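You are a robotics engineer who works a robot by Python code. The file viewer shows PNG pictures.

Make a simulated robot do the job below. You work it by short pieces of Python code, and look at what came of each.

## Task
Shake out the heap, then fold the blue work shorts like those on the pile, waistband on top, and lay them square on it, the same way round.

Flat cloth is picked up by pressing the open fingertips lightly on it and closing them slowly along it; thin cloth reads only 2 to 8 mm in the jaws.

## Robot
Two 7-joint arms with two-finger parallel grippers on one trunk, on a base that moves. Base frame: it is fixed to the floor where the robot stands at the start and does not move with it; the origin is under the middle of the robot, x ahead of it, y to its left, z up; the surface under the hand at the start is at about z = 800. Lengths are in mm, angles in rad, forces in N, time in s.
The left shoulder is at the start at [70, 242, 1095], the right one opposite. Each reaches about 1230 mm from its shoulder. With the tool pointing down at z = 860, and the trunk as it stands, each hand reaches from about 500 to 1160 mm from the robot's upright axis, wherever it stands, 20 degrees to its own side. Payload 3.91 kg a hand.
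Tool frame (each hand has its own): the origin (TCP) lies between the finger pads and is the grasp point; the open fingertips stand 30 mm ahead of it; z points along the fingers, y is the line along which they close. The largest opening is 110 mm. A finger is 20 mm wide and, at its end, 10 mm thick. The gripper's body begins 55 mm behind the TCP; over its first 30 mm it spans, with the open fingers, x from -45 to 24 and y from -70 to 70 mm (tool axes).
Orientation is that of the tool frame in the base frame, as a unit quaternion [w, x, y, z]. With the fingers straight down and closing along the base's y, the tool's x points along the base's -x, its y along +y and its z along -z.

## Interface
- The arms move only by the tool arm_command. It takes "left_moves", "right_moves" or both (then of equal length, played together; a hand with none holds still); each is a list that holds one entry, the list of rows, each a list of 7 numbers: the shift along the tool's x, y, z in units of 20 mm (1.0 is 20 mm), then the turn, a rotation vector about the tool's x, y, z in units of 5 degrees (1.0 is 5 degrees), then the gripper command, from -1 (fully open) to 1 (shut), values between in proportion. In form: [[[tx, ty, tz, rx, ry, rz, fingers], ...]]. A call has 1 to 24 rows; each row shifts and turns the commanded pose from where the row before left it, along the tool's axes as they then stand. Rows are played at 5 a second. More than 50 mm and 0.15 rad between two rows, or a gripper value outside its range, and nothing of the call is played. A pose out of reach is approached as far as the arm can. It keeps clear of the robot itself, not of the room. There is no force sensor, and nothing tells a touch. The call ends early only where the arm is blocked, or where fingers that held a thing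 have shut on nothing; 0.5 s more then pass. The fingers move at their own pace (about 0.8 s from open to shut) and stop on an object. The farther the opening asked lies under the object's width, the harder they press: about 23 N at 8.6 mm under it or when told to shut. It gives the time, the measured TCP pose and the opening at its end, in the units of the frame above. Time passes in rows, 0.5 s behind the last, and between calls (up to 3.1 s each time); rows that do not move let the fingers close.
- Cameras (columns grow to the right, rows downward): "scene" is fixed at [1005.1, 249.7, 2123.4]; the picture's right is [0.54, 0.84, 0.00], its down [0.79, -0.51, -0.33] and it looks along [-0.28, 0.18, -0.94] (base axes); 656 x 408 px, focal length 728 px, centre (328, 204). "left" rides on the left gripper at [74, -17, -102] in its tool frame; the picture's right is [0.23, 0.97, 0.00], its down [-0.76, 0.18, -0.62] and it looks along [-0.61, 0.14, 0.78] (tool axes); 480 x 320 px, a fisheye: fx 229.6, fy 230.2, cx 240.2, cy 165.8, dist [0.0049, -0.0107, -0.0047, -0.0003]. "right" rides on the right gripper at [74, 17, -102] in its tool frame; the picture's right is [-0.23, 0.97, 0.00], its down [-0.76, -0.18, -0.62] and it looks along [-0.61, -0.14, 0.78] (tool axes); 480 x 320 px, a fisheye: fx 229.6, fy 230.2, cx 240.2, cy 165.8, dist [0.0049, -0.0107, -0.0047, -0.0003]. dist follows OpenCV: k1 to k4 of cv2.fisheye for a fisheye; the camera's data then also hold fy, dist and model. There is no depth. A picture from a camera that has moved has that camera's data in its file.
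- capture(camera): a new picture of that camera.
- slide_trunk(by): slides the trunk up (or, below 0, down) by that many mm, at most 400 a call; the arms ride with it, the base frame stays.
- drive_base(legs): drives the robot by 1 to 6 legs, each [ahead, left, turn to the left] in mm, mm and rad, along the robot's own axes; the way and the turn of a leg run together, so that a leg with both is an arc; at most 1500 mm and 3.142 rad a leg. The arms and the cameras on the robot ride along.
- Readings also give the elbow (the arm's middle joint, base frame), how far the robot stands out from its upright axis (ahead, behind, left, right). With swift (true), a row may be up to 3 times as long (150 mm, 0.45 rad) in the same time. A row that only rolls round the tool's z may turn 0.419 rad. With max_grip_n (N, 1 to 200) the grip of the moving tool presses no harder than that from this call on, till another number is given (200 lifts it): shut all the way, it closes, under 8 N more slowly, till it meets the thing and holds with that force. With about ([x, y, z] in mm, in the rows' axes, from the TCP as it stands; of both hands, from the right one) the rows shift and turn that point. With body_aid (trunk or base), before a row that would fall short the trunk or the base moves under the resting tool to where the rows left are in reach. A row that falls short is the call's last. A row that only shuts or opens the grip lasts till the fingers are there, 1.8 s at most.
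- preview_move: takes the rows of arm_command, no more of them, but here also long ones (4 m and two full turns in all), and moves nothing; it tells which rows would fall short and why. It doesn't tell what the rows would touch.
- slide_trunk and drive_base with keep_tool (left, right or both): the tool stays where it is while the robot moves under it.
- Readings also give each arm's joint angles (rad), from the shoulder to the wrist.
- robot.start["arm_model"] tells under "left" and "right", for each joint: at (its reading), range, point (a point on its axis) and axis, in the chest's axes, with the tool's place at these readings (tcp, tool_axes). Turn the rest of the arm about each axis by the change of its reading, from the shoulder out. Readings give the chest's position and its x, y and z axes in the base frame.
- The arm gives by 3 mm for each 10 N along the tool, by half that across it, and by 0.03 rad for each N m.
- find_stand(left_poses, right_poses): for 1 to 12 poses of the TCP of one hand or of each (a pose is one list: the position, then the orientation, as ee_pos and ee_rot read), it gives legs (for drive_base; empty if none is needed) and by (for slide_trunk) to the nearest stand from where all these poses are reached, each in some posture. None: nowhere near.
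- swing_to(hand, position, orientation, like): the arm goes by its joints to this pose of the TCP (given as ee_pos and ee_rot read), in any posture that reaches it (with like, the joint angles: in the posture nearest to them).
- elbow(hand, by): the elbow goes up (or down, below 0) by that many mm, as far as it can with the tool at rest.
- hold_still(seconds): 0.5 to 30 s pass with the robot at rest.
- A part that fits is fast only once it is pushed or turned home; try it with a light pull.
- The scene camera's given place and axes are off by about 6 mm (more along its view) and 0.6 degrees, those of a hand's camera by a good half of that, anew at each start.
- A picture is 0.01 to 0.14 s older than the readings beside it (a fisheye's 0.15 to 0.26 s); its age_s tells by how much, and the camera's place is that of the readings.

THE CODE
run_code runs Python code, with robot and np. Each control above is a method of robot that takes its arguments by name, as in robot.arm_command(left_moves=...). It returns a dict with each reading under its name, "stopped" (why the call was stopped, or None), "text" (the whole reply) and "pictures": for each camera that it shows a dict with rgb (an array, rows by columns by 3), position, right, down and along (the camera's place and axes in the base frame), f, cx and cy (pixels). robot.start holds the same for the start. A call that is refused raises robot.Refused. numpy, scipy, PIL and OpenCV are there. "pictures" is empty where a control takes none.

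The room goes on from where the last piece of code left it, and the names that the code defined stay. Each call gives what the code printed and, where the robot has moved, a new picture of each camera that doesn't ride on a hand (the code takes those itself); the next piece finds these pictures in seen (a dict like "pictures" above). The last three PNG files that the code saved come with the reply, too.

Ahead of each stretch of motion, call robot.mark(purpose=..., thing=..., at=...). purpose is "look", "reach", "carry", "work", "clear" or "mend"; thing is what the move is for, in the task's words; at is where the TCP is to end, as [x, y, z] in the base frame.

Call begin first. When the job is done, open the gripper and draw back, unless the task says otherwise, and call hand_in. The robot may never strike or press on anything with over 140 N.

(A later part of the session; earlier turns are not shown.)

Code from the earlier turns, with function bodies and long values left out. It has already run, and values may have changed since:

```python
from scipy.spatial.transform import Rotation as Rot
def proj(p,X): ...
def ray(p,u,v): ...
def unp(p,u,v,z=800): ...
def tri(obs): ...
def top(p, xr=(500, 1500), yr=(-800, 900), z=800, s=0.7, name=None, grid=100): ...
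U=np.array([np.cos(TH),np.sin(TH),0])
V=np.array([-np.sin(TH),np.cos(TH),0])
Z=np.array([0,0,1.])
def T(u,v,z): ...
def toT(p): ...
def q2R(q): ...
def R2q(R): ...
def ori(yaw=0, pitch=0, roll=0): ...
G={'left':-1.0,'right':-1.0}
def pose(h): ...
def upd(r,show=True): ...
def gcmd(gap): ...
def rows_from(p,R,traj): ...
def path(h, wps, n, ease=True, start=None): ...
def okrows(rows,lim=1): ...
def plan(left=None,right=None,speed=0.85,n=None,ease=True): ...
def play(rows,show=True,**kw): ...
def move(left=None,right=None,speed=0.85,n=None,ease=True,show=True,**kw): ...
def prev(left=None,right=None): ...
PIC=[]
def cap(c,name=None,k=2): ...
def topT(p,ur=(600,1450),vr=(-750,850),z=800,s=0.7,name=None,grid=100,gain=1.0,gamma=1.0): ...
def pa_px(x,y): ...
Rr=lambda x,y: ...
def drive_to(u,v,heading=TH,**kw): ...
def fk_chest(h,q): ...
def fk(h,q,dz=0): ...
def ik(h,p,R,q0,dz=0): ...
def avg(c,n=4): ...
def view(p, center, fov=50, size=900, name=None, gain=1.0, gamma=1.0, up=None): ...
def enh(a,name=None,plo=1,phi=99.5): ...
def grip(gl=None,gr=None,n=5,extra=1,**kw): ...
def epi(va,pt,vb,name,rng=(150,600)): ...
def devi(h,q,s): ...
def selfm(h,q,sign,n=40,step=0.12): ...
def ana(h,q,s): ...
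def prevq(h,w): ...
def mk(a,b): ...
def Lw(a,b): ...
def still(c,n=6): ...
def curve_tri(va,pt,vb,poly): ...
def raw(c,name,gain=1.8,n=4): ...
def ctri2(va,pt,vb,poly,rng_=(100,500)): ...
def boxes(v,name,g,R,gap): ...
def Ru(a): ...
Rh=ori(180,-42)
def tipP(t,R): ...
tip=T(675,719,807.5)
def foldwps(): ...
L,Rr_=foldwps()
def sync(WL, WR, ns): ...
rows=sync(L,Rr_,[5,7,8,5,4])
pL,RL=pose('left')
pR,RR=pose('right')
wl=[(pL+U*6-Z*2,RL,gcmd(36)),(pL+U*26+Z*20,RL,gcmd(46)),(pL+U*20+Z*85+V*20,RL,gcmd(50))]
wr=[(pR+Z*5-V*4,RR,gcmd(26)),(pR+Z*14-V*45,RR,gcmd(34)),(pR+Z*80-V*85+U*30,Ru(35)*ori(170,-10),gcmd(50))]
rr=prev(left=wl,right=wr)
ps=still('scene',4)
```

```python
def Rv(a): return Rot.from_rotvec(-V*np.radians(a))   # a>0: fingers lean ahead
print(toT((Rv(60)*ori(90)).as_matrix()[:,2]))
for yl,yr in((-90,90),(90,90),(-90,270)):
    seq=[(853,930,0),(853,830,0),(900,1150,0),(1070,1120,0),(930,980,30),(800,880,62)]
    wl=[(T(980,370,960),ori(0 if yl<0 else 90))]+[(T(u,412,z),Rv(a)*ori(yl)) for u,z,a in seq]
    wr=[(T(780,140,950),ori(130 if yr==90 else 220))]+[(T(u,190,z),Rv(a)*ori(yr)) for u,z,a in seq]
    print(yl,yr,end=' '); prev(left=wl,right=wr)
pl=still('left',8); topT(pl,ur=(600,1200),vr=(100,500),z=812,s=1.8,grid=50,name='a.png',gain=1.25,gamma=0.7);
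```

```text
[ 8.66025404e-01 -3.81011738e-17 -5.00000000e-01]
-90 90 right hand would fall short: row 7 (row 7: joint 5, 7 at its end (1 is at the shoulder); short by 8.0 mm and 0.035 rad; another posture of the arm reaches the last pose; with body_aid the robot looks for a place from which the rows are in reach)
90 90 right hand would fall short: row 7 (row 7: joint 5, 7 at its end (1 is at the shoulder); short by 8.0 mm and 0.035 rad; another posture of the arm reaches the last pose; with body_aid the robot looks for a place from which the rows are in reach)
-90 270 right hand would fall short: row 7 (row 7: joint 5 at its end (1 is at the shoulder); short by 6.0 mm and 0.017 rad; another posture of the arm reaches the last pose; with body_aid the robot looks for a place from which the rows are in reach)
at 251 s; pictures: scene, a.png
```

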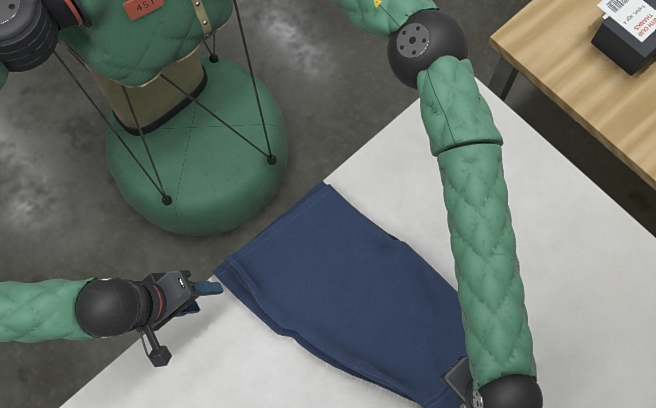

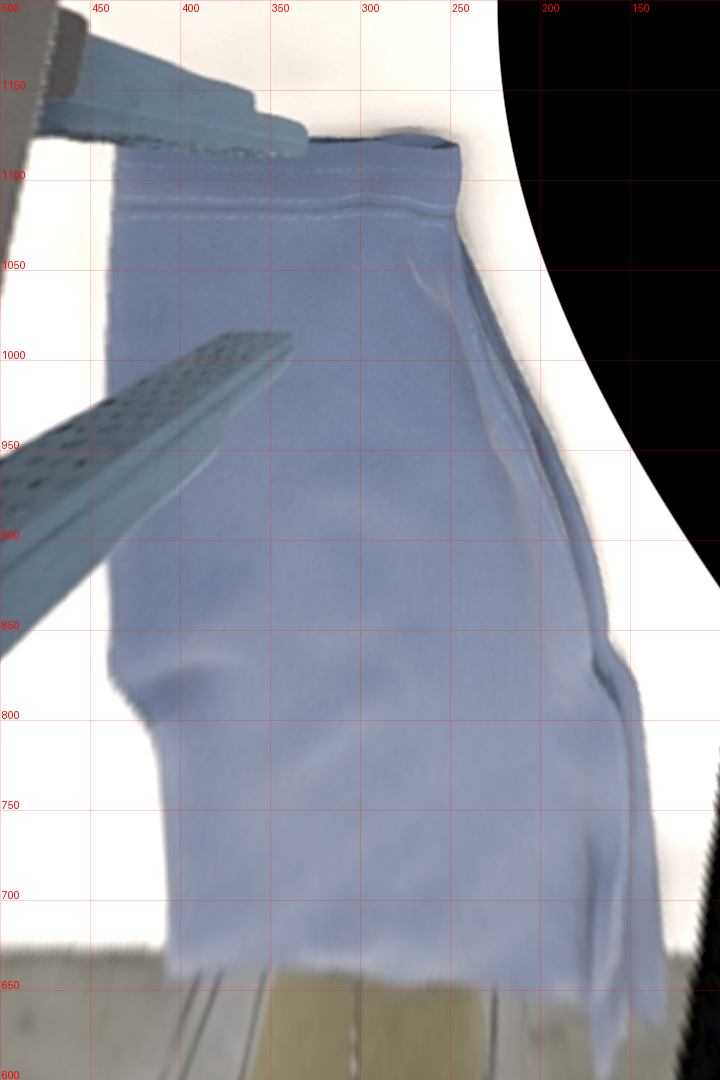

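```python
wl=[(T(980,380,950),ori(90),gcmd(65)),(T(853,416,915),ori(90),gcmd(72))]
wr=[(T(780,140,940),ori(130,0,-12),gcmd(65)),(T(853,188,915),ori(90),gcmd(72))]
rr=prev(left=wl,right=wr)
robot.mark(purpose='reach',thing='cross-fold line of the blue work shorts',at=T(853,416,830).tolist())
if 'every row' in rr['text']: r=move(left=wl,right=wr,speed=0.8)
pl=still('left',8); pr=still('right',8)
topT(pl,ur=(620,1150),vr=(330,520),z=810,s=2,grid=20,name='a.png',gain=1.25,gamma=0.7)
topT(pr,ur=(620,1150),vr=(100,460),z=810,s=2,grid=20,name='b.png',gain=1.25,gamma=0.7)
raw('right','c.png',1.5);
```

```text
every row is in reach
t 255.1 stopped: None base [29.4, 401.9, 0.177] chest z 1089.0
  left T [853.3 415.8 913.2] z [ 0.   -0.01 -1.  ] y [-1.  0. -0.] gap 72.8 q [ 2.12  0.38 -2.23  1.81  2.01 -1.06  2.71]
  right T [852.1 188.7 914.8] z [ 0.   -0.01 -1.  ] y [-1. -0. -0.] gap 72.9 q [ 1.62  0.84 -1.59  1.9  -1.55  1.58  2.63]
at 255 s; pictures: scene, a.png, b.png, c.png
```

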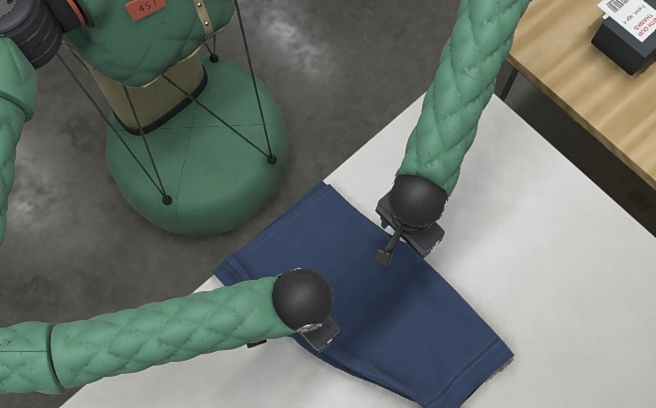

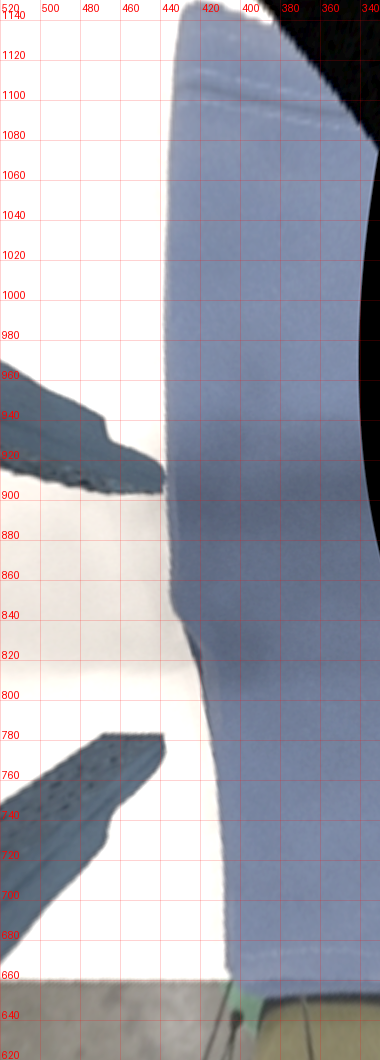

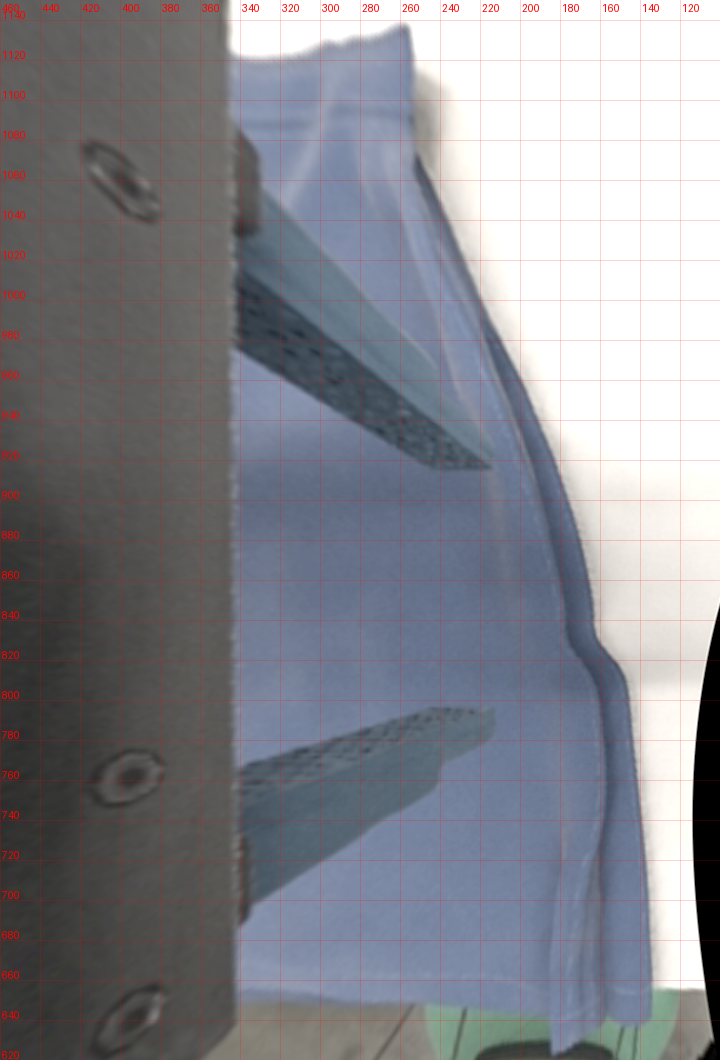

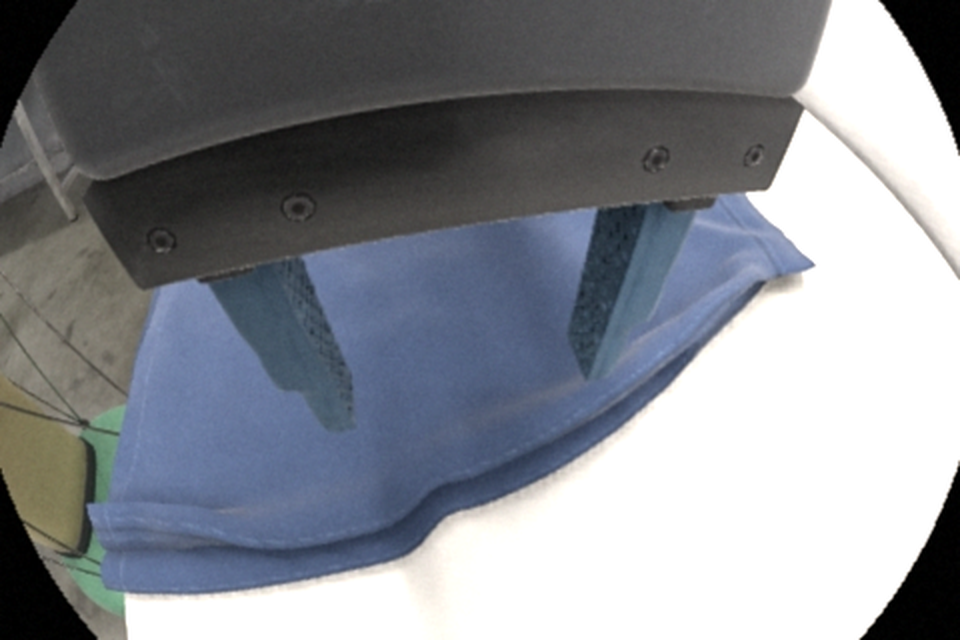

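```python
gl=T(853,408,833); gr=T(853,197,833)
robot.mark(purpose='reach',thing='cross-fold line of the blue work shorts',at=gl.tolist())
r=move(left=[(gl+Z*30,ori(90)),(gl,ori(90))],right=[(gr+Z*30,ori(90)),(gr,ori(90))],speed=0.4)
robot.mark(purpose='work',thing='pinch the cross fold of the blue work shorts',at=gl.tolist())
r=grip(gl=1,gr=1,n=9,extra=1)
raw('left','a.png',1.5); raw('right','b.png',1.5)
ps=still('scene',4); topT(ps,ur=(550,1250),vr=(50,650),s=1.4,name='c.png',gain=1.25,gamma=0.7);
```

```text
t 257.2 stopped: None base [29.4, 401.9, 0.177] chest z 1089.1
  left T [852.8 407.7 834.7] z [-0.    0.01 -1.  ] y [-1.  0.  0.] gap 69.9 q [ 2.03  0.33 -2.28  1.79  1.93 -0.98  2.76]
  right T [853.5 197.  834.7] z [-0.  0. -1.] y [-1.  0.  0.] gap 71.5 q [ 1.53  0.82 -1.63  1.88 -1.63  1.49  2.64]
t 261.8 stopped: None base [29.4, 401.9, 0.177] chest z 1089.1
  left T [852.8 407.9 834.7] z [-0. -0. -1.] y [-1.    0.01  0.  ] gap 7.6 q [ 2.03  0.34 -2.28  1.79  1.93 -0.98  2.75]
  right T [853.9 197.  835.9] z [ 0.  0. -1.] y [-1.  0. -0.] gap 14.1 q [ 1.53  0.82 -1.62  1.88 -1.63  1.49  2.64]
at 262 s; pictures: scene, a.png, b.png, c.png
```

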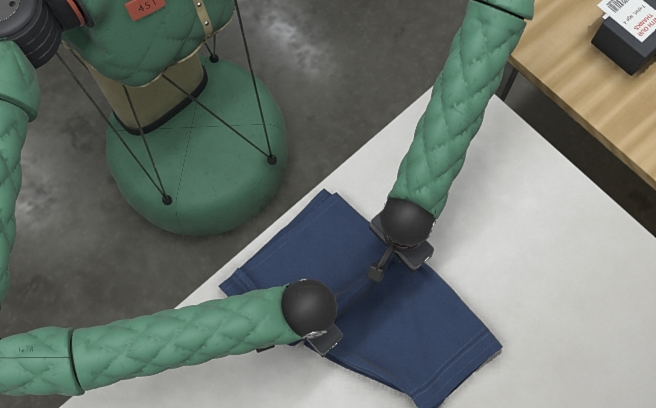

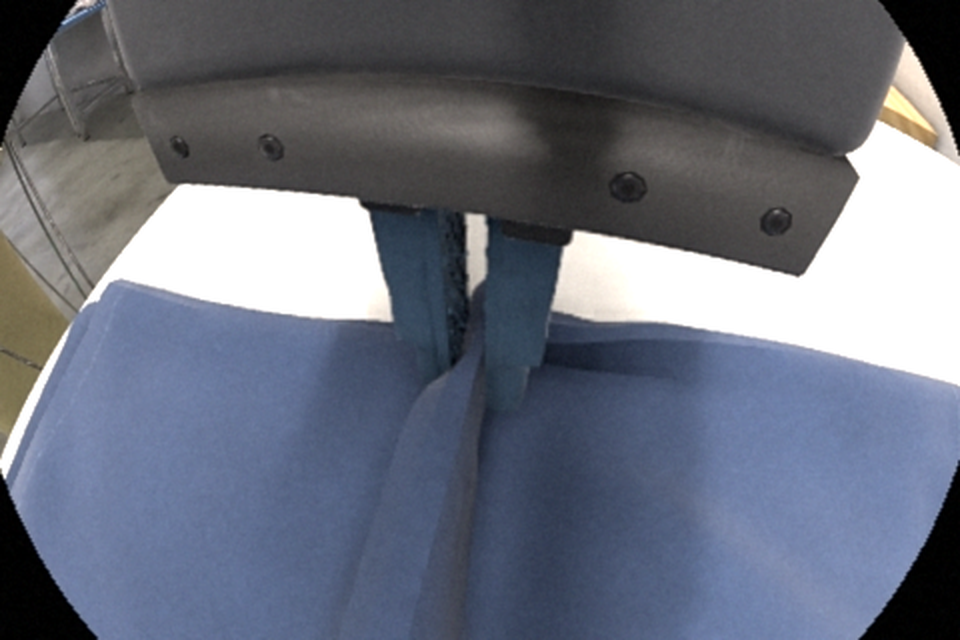

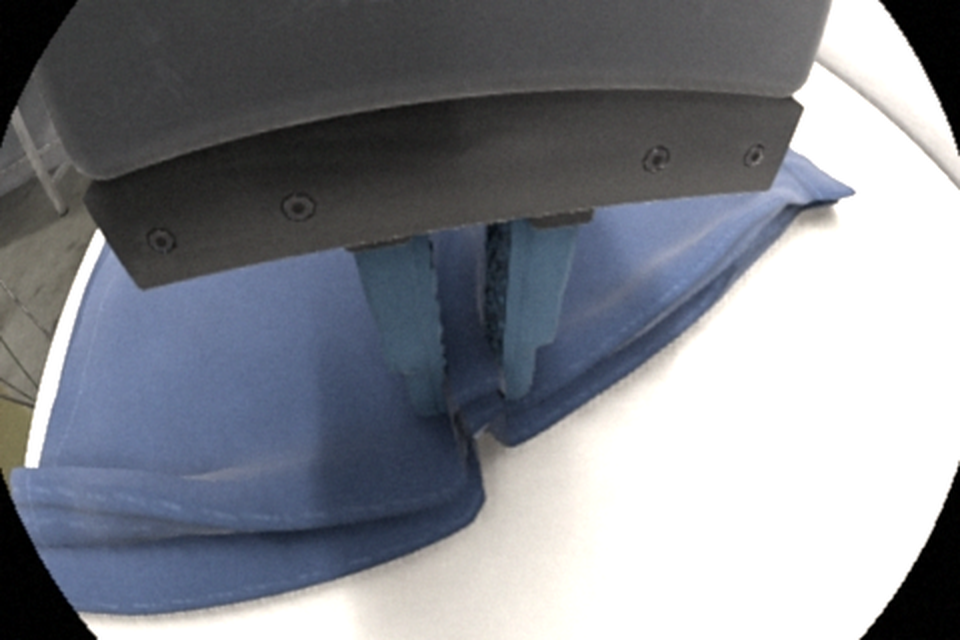

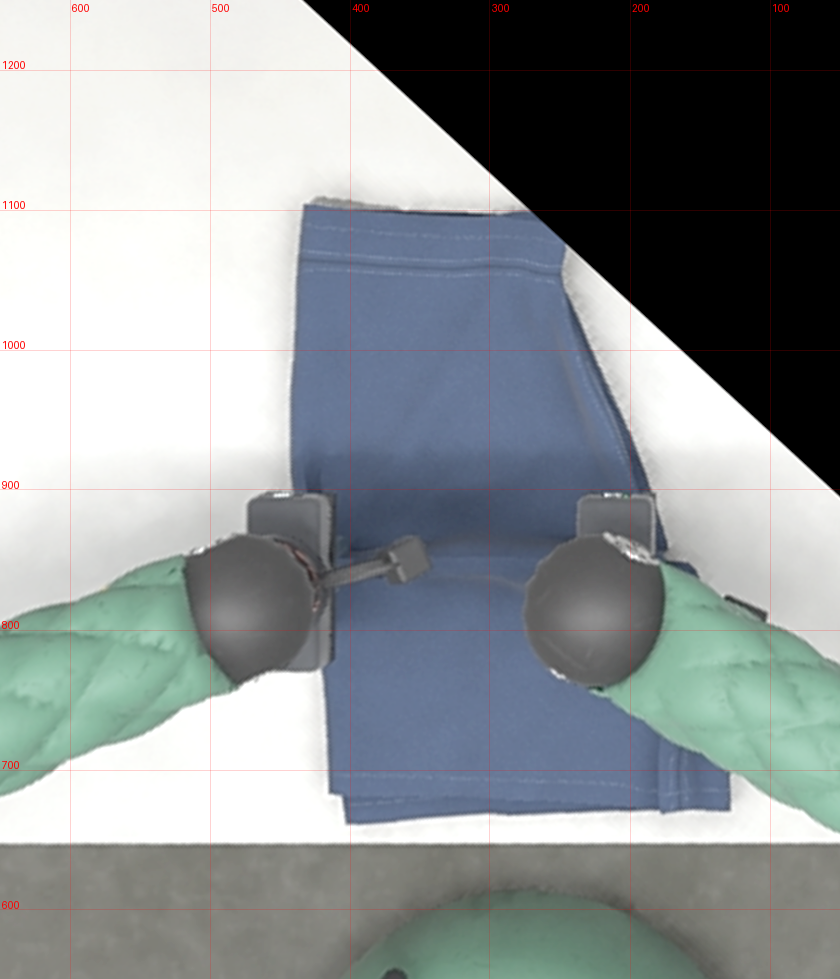

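```python
robot.mark(purpose='work',thing='fold the blue work shorts across, waistband outside',at=T(853,410,1130).tolist())
r=move(left=[(T(853,410,950),ori(90))],right=[(T(853,196,950),ori(90))],speed=0.5)
raw('left','a.png',1.5); raw('right','b.png',1.5)
ps=still('scene',4); topT(ps,ur=(550,1250),vr=(50,650),s=1.4,name='c.png',gain=1.25,gamma=0.7);
```

```text
t 264.0 stopped: None base [29.4, 401.9, 0.177] chest z 1089.9
  left T [851.9 410.1 948.7] z [-0.  0. -1.] y [-1.   -0.01  0.  ] gap 7.6 q [ 2.14  0.39 -2.2   1.8   2.04 -1.12  2.71]
  right T [853.4 196.3 947.4] z [-0.01 -0.   -1.  ] y [-1.   -0.    0.01] gap 10.9 q [ 1.64  0.82 -1.56  1.88 -1.51  1.62  2.63]
at 264 s; pictures: scene, a.png, b.png, c.png
```

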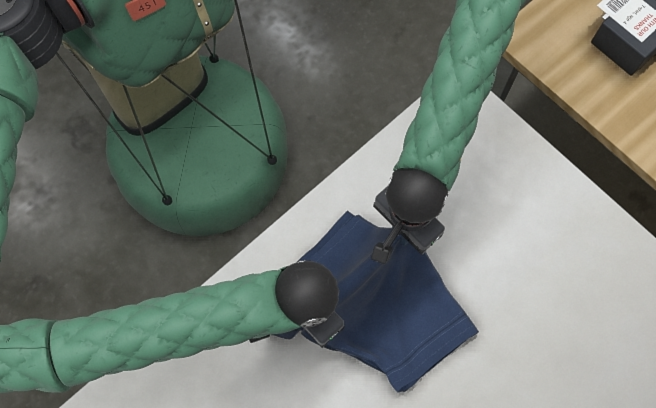

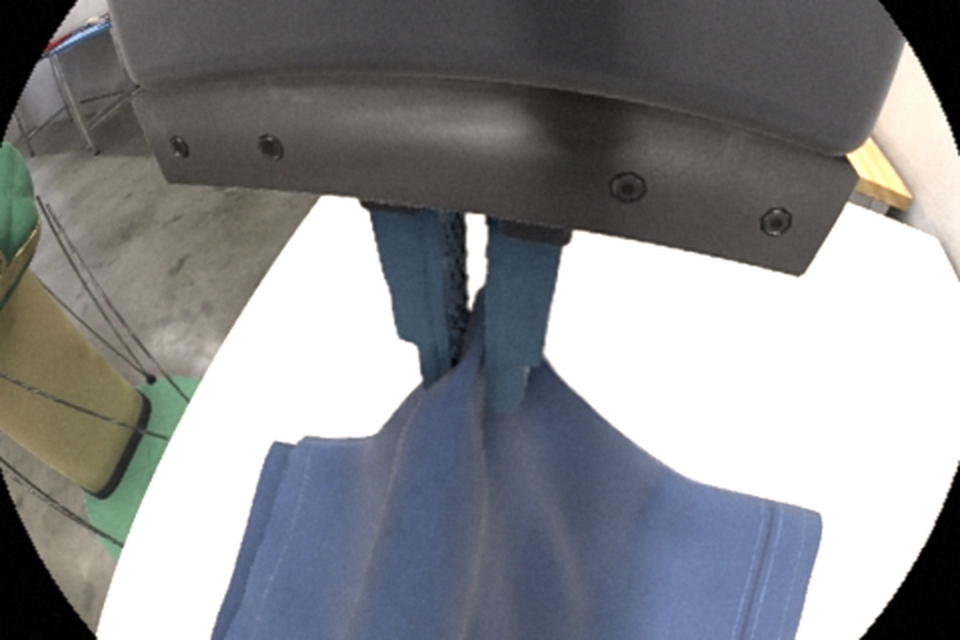

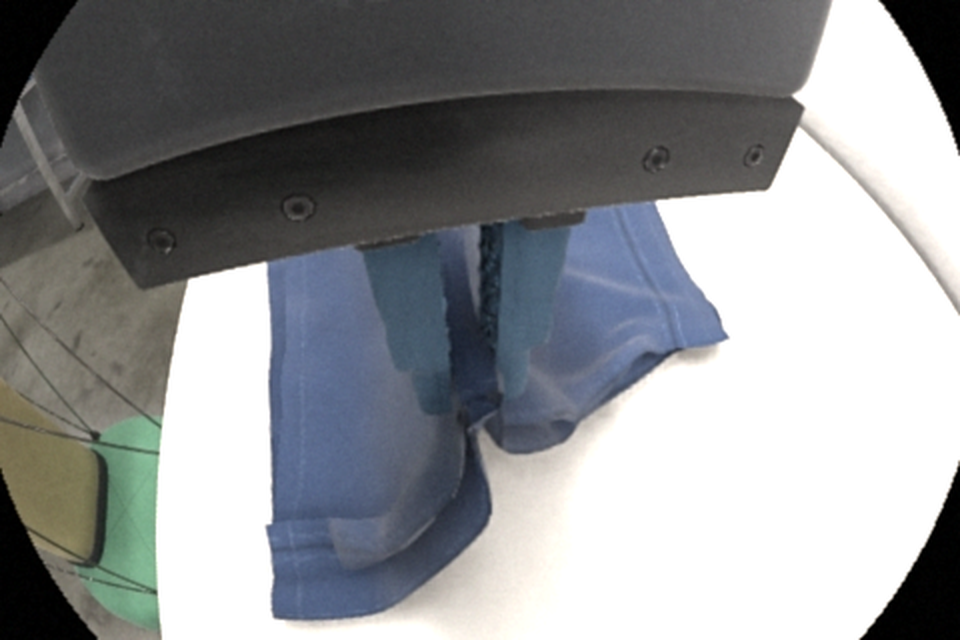

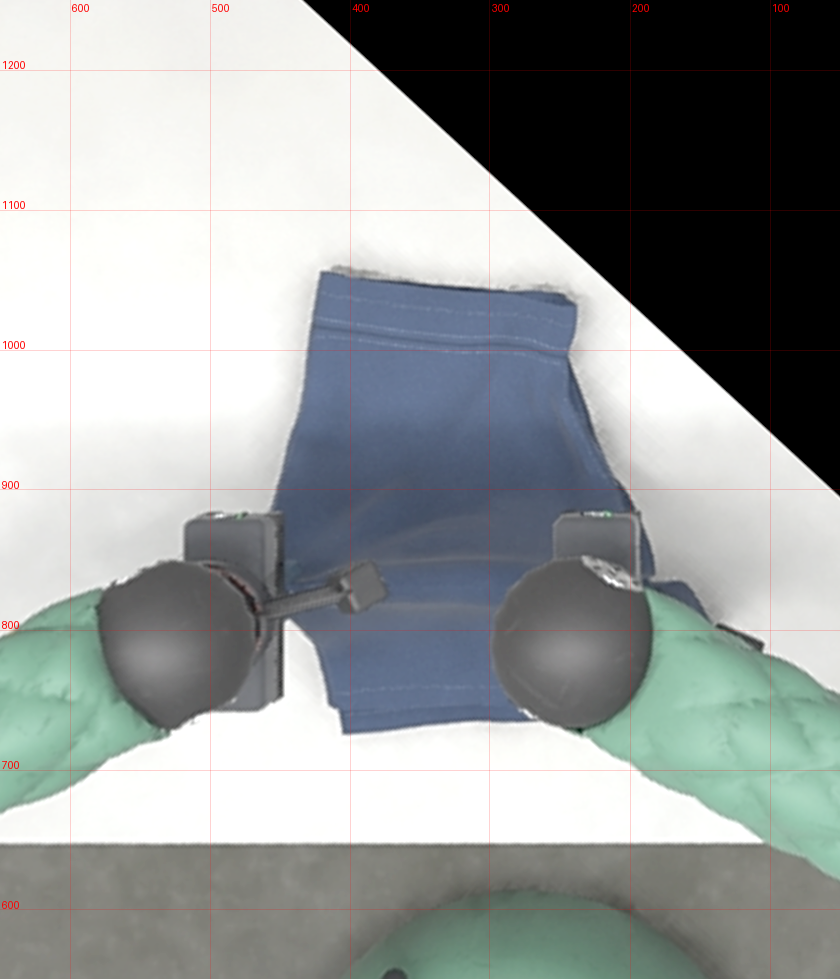

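```python
r=move(left=[(T(870,410,1125),ori(90))],right=[(T(870,196,1125),ori(90))],speed=0.5)
for _ in range(2): still('right',3)
raw('left','a.png',1.5); raw('right','b.png',1.5)
ps=still('scene',4); view(ps,T(870,300,980),20,name='c.png',gain=1.8);
```

```text
t 266.6 stopped: None base [29.4, 401.9, 0.177] chest z 1089.2
  left T [ 869.7  409.5 1125.3] z [ 0.  0. -1.] y [-1. -0. -0.] gap 7.6 q [ 2.28  0.4  -2.1   1.67  2.2  -1.34  2.6 ]
  right T [ 869.4  195.6 1125.2] z [-0. -0. -1.] y [-1.    0.01  0.  ] gap 10.9 q [ 1.85  0.77 -1.51  1.76 -1.33  1.78  2.6 ]
at 270 s; pictures: scene, a.png, b.png, c.png
```

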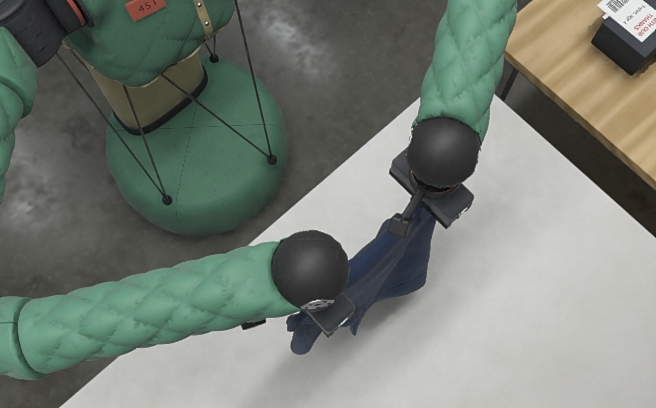

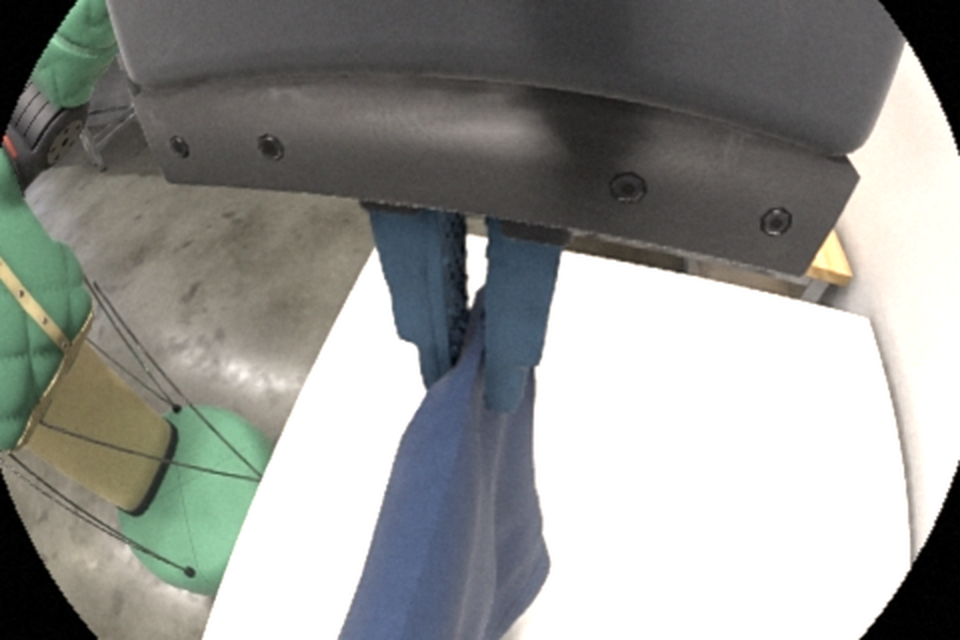

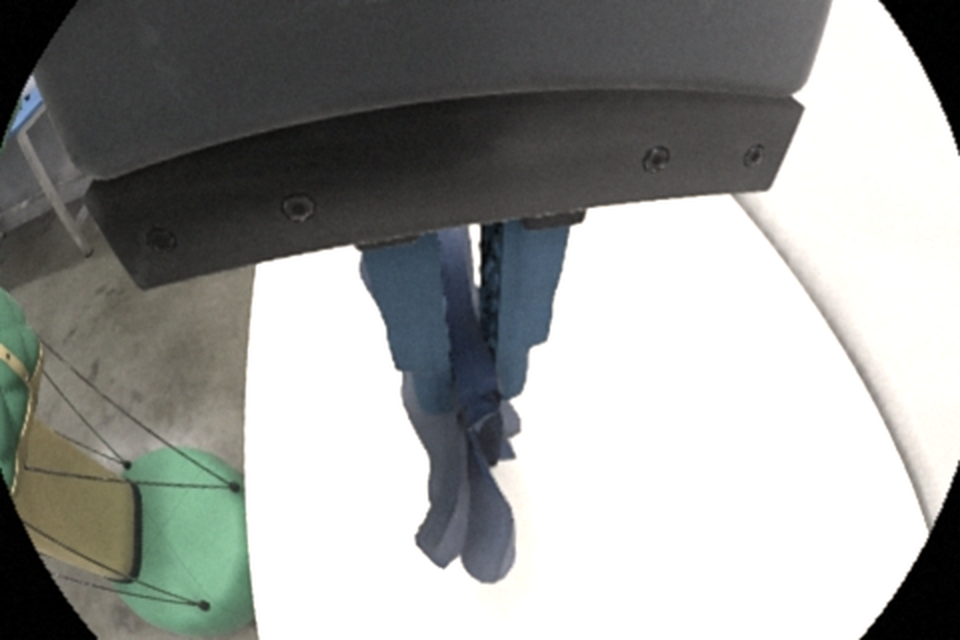

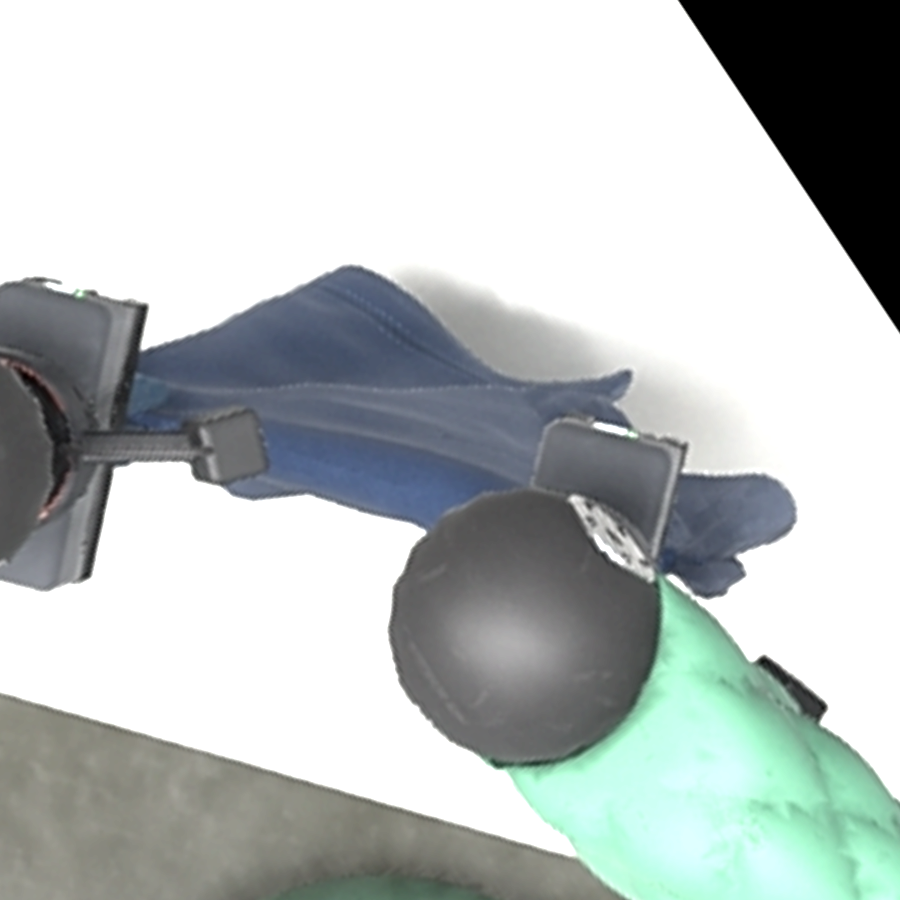

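```python
pc=PIC[[i for i,p in enumerate(PIC) if p.get('model') and abs(p['position'][2]-1141.4)<3][0]]
print('cabinet foot',[np.round(toT(unp(pc,479-x/2,319-y/2,0))) for x,y in((665,632),(850,635))])
robot.mark(purpose='carry',thing='folded blue work shorts to the pile',at=T(1110,-306,1160).tolist())
r=move(left=[(T(1050,409.5,1160),ori(90))],right=[(T(1050,196,1160),ori(90))],speed=0.55)
x,y,h=r['robot x, y, heading']; b=toT([x,y,0]); print(b)
r=drive_to(b[0]+55,b[1]-715,heading=h)
for _ in range(3): still('right',3)
pl=raw('left','a.png',1.5,6); pr=raw('right','b.png',1.5,6)
topT(pr,ur=(780,1220),vr=(-660,-220),z=842,s=2,grid=20,name='c.png',gain=1.25,gamma=0.7);
```

```text
cabinet foot [array([  240., -3393.,     0.]), array([-1523., -3289.,     0.])]
t 272.5 stopped: None base [29.4, 401.9, 0.177] chest z 1089.0
  left T [1049.9  408.5 1159.3] z [-0.  0. -1.] y [-1.    0.01  0.  ] gap 7.6 q [ 2.13  0.21 -2.09  1.09  2.22 -1.52  2.28]
  right T [1050.   196.  1159.7] z [ 0.01 -0.   -1.  ] y [-1.   -0.   -0.01] gap 10.8 q [ 1.86  0.52 -1.53  1.2  -1.41  1.82  2.27]
[ 98.74255054 390.68897951   0.        ]
leg [53.23587592945849, -715.1335130687298, 0.0]
t 277.5 stopped: None base [213.8, -304.0, 0.166] chest z 1089.0
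  left T [1102.8 -322.3 1159. ] z [-0.  0. -1.] y [-1.    0.01  0.  ] gap 7.6 q [ 2.13  0.21 -2.09  1.09  2.22 -1.52  2.28]
  right T [1101.9 -534.5 1160.4] z [ 0. -0. -1.] y [-1.  0. -0.] gap 10.8 q [ 1.86  0.52 -1.53  1.2  -1.41  1.82  2.27]
at 279 s; pictures: scene, a.png, b.png, c.png
```

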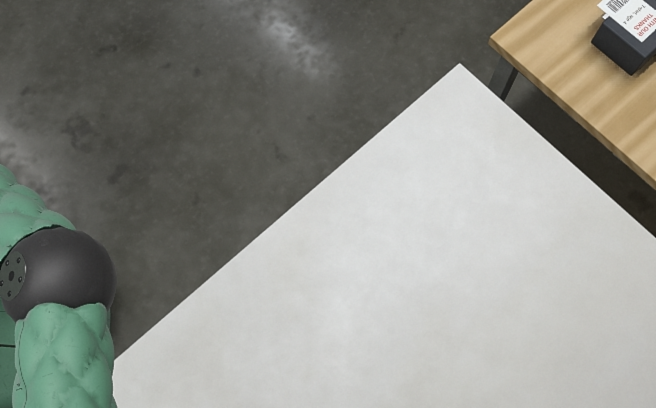

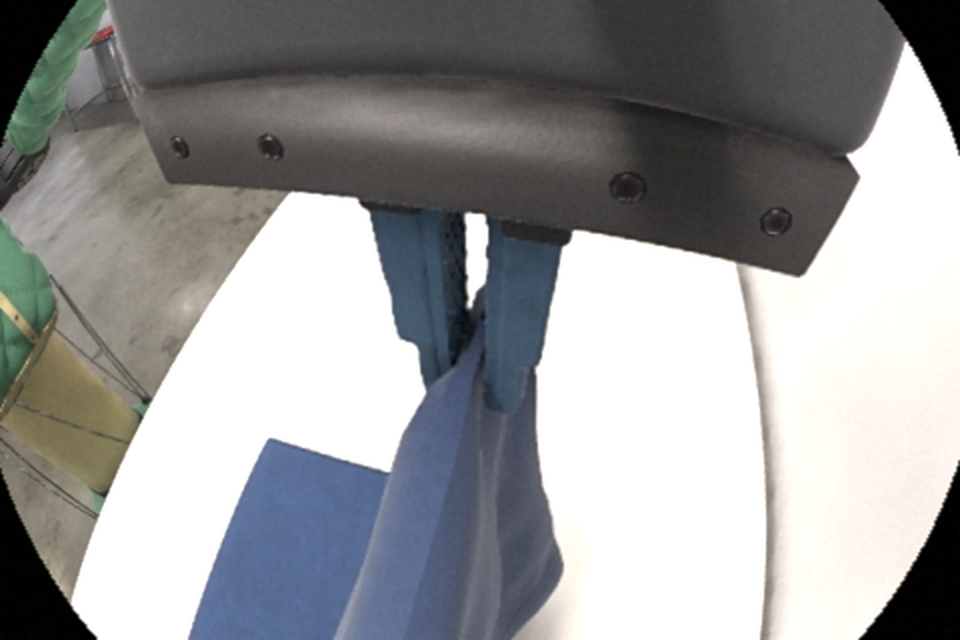

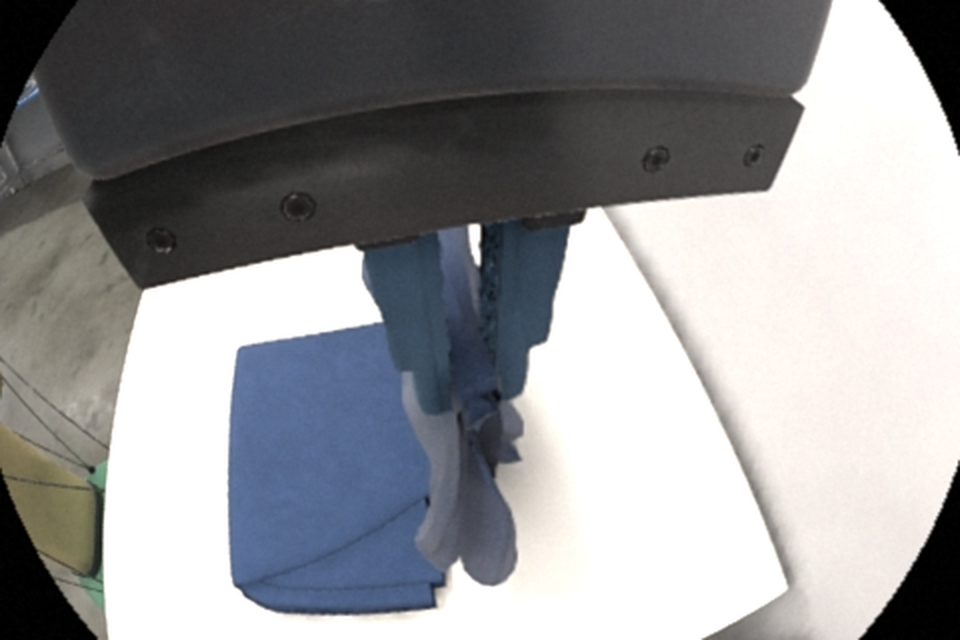

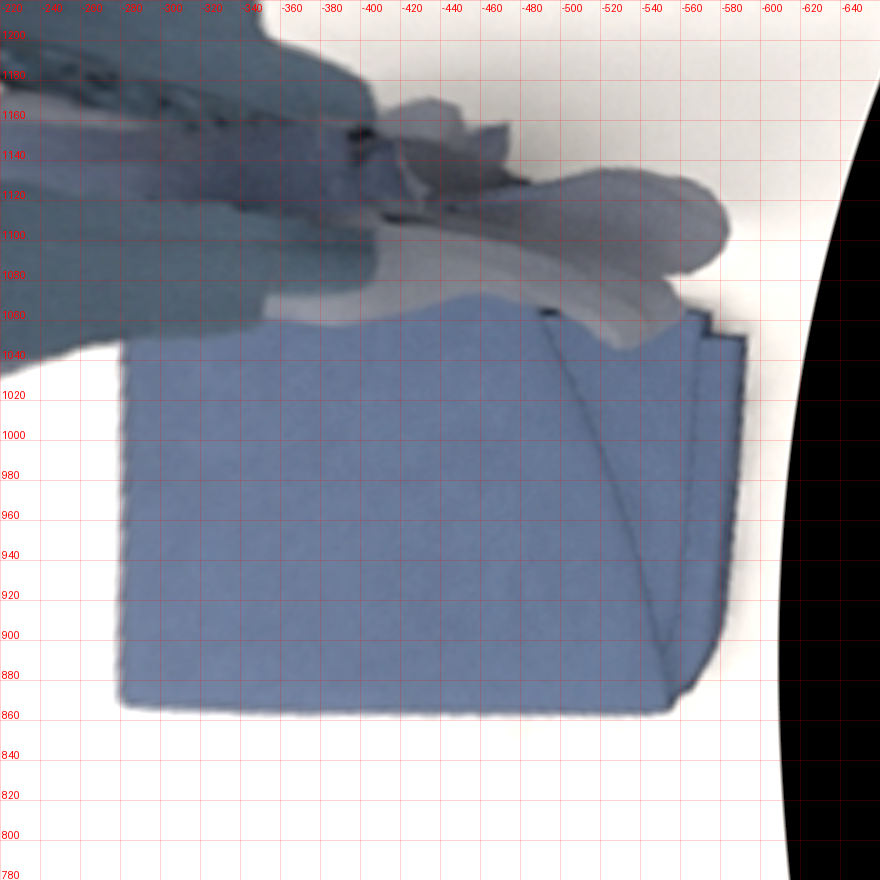

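```python
VL,VR=-309,-522
def lay(pts):
    wl=[];wr=[]
    for u,z,a in pts:
        R=Rv(a)*ori(90); wl.append((tipP(T(u,VL,z),R),R)); wr.append((tipP(T(u,VR,z),R),R))
    return wl,wr
pts=[(1125,1105,0),(1108,1050,5),(1070,1010,14),(980,938,32),(922,886,46),(888,863,50)]
wl,wr=lay(pts); rr=prev(left=wl,right=wr)
robot.mark(purpose='carry',thing='folded blue work shorts onto the pile',at=wl[-1][0].tolist())
if 'every row' in rr['text']: r=move(left=wl[:3],right=wr[:3],speed=0.45)
for _ in range(2): still('right',3)
pl=raw('left','a.png',1.5,6); pr=raw('right','b.png',1.5,6)
```

```text
every row is in reach
t 281.6 stopped: None base [213.7, -303.7, 0.166] chest z 1089.2
  left T [1062.3 -310.7 1039.4] z [ 0.24  0.   -0.97] y [-0.97  0.   -0.24] gap 7.6 q [ 2.15  0.32 -2.19  1.48  1.97 -1.12  2.54]
  right T [1062.6 -524.2 1039.1] z [ 0.24  0.   -0.97] y [-0.97  0.   -0.24] gap 10.8 q [ 1.75  0.67 -1.57  1.56 -1.63  1.53  2.46]
at 282 s; pictures: scene, a.png, b.png
```

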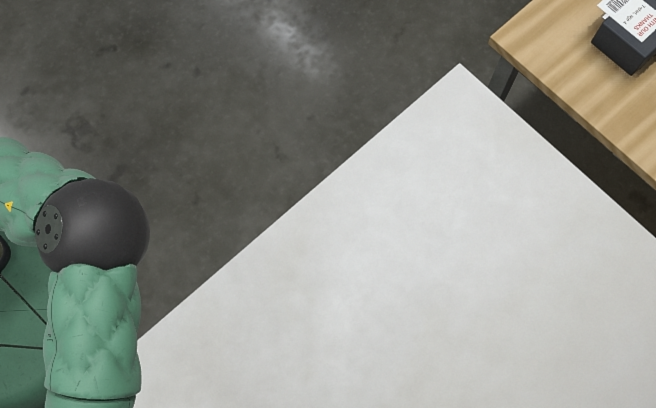

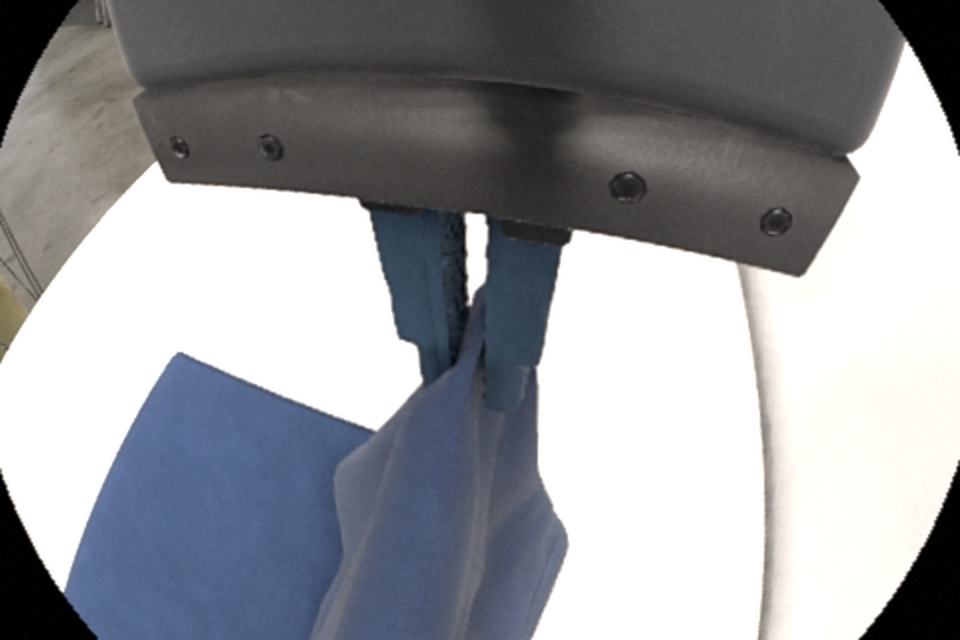

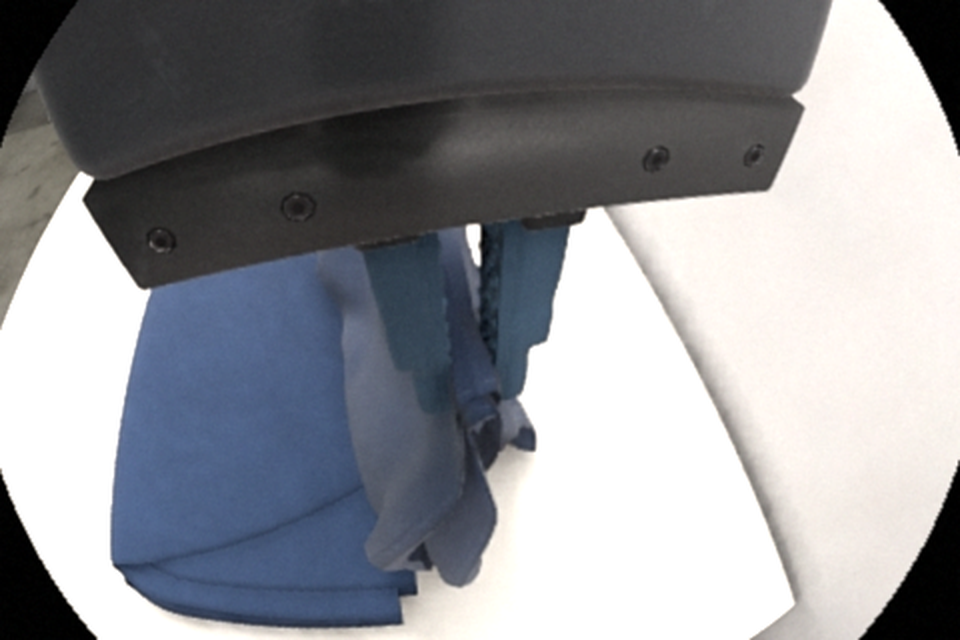

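```python
wl,wr=lay([(1020,985,24),(965,935,36)])
r=move(left=wl,right=wr,speed=0.45)
pl=raw('left','a.png',1.5,6); pr=raw('right','b.png',1.5,6)
```

```text
t 285.1 stopped: None base [213.7, -303.6, 0.166] chest z 1089.3
  left T [ 947.6 -309.2  958.8] z [ 0.59  0.   -0.81] y [-0.81  0.   -0.59] gap 7.3 q [ 1.68  0.59 -1.64  1.98  1.01 -1.43  3.01]
  right T [ 948.  -522.3  957.8] z [ 0.59  0.   -0.81] y [-0.81 -0.01 -0.59] gap 10.3 q [ 1.68  0.87 -1.65  2.05 -2.11  1.32  2.83]
at 285 s; pictures: scene, a.png, b.png
```

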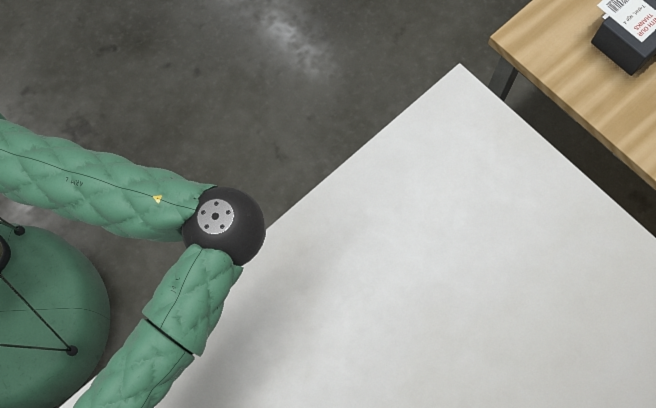

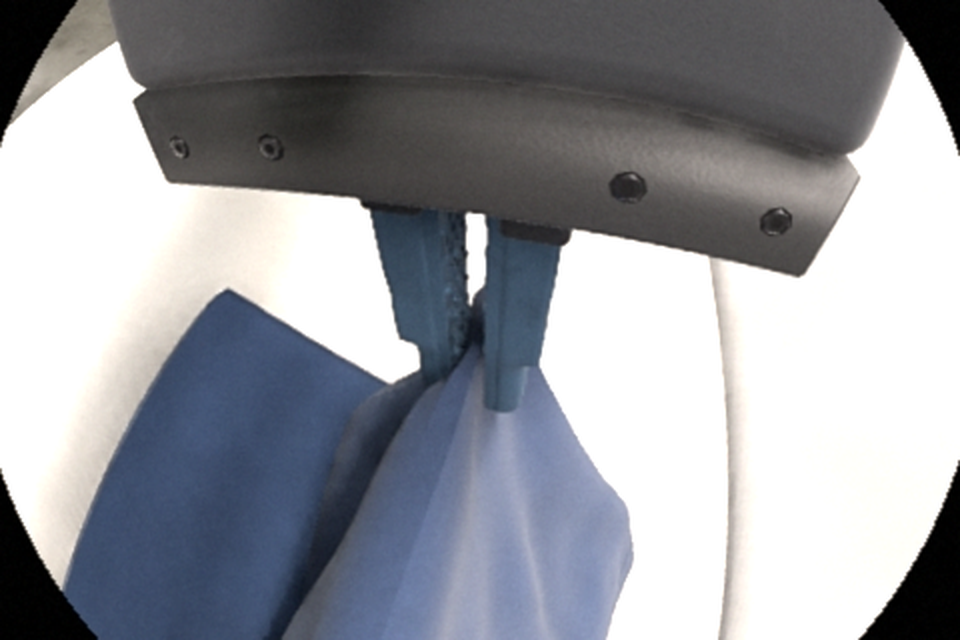

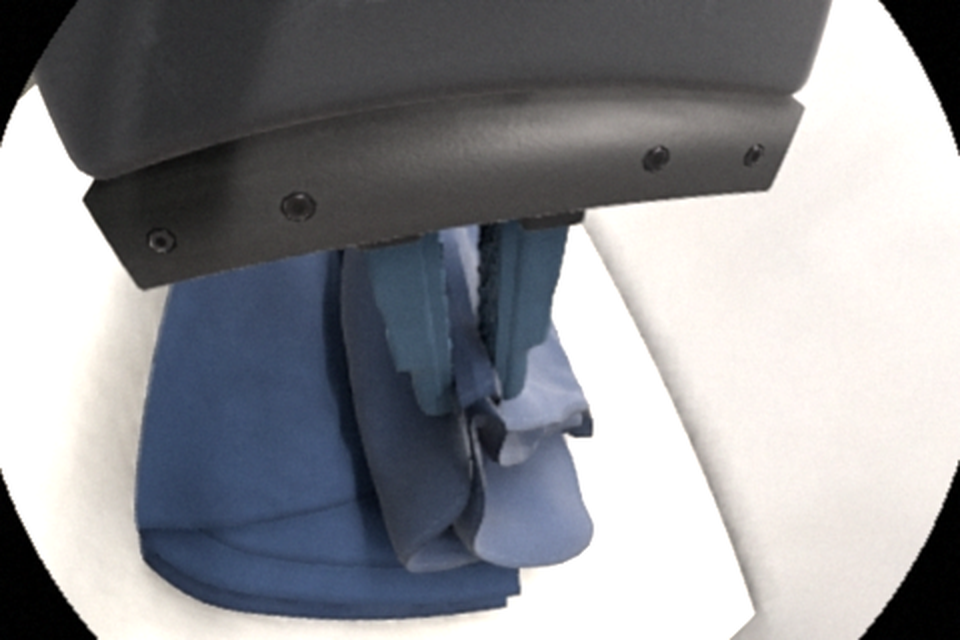

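```python
for a in(50,44,38,32):
    wl,wr=lay([(922,893,(36+a)/2),(886,864,a)]); rr=prev(left=wl,right=wr)
    if 'every row' in rr['text']: break
print(a)
r=move(left=wl,right=wr,speed=0.4); print(r['left_elbow'],r['right_elbow'])
pl=raw('left','a.png',1.5,6); pr=raw('right','b.png',1.5,6)
topT(pr,ur=(780,1220),vr=(-660,-220),z=855,s=2,grid=20,name='c.png',gain=1.25,gamma=0.7);
```

```text
every row is in reach
50
t 287.0 stopped: None base [213.8, -303.7, 0.166] chest z 1089.3
  left T [ 863.5 -309.5  882.9] z [ 0.76  0.   -0.64] y [-0.64 -0.   -0.76] gap 7.2 q [ 1.23  0.61 -1.38  2.21  0.46 -1.66  3.01]
  right T [ 863.  -521.9  883.5] z [ 0.77  0.   -0.64] y [-0.64  0.   -0.77] gap 10.3 q [ 1.38  0.95 -1.53  2.31 -2.61  1.39  3.01]
[624.0, 298.0, 940.0] [728.0, -887.0, 1025.0]
at 287 s; pictures: scene, a.png, b.png, c.png
```

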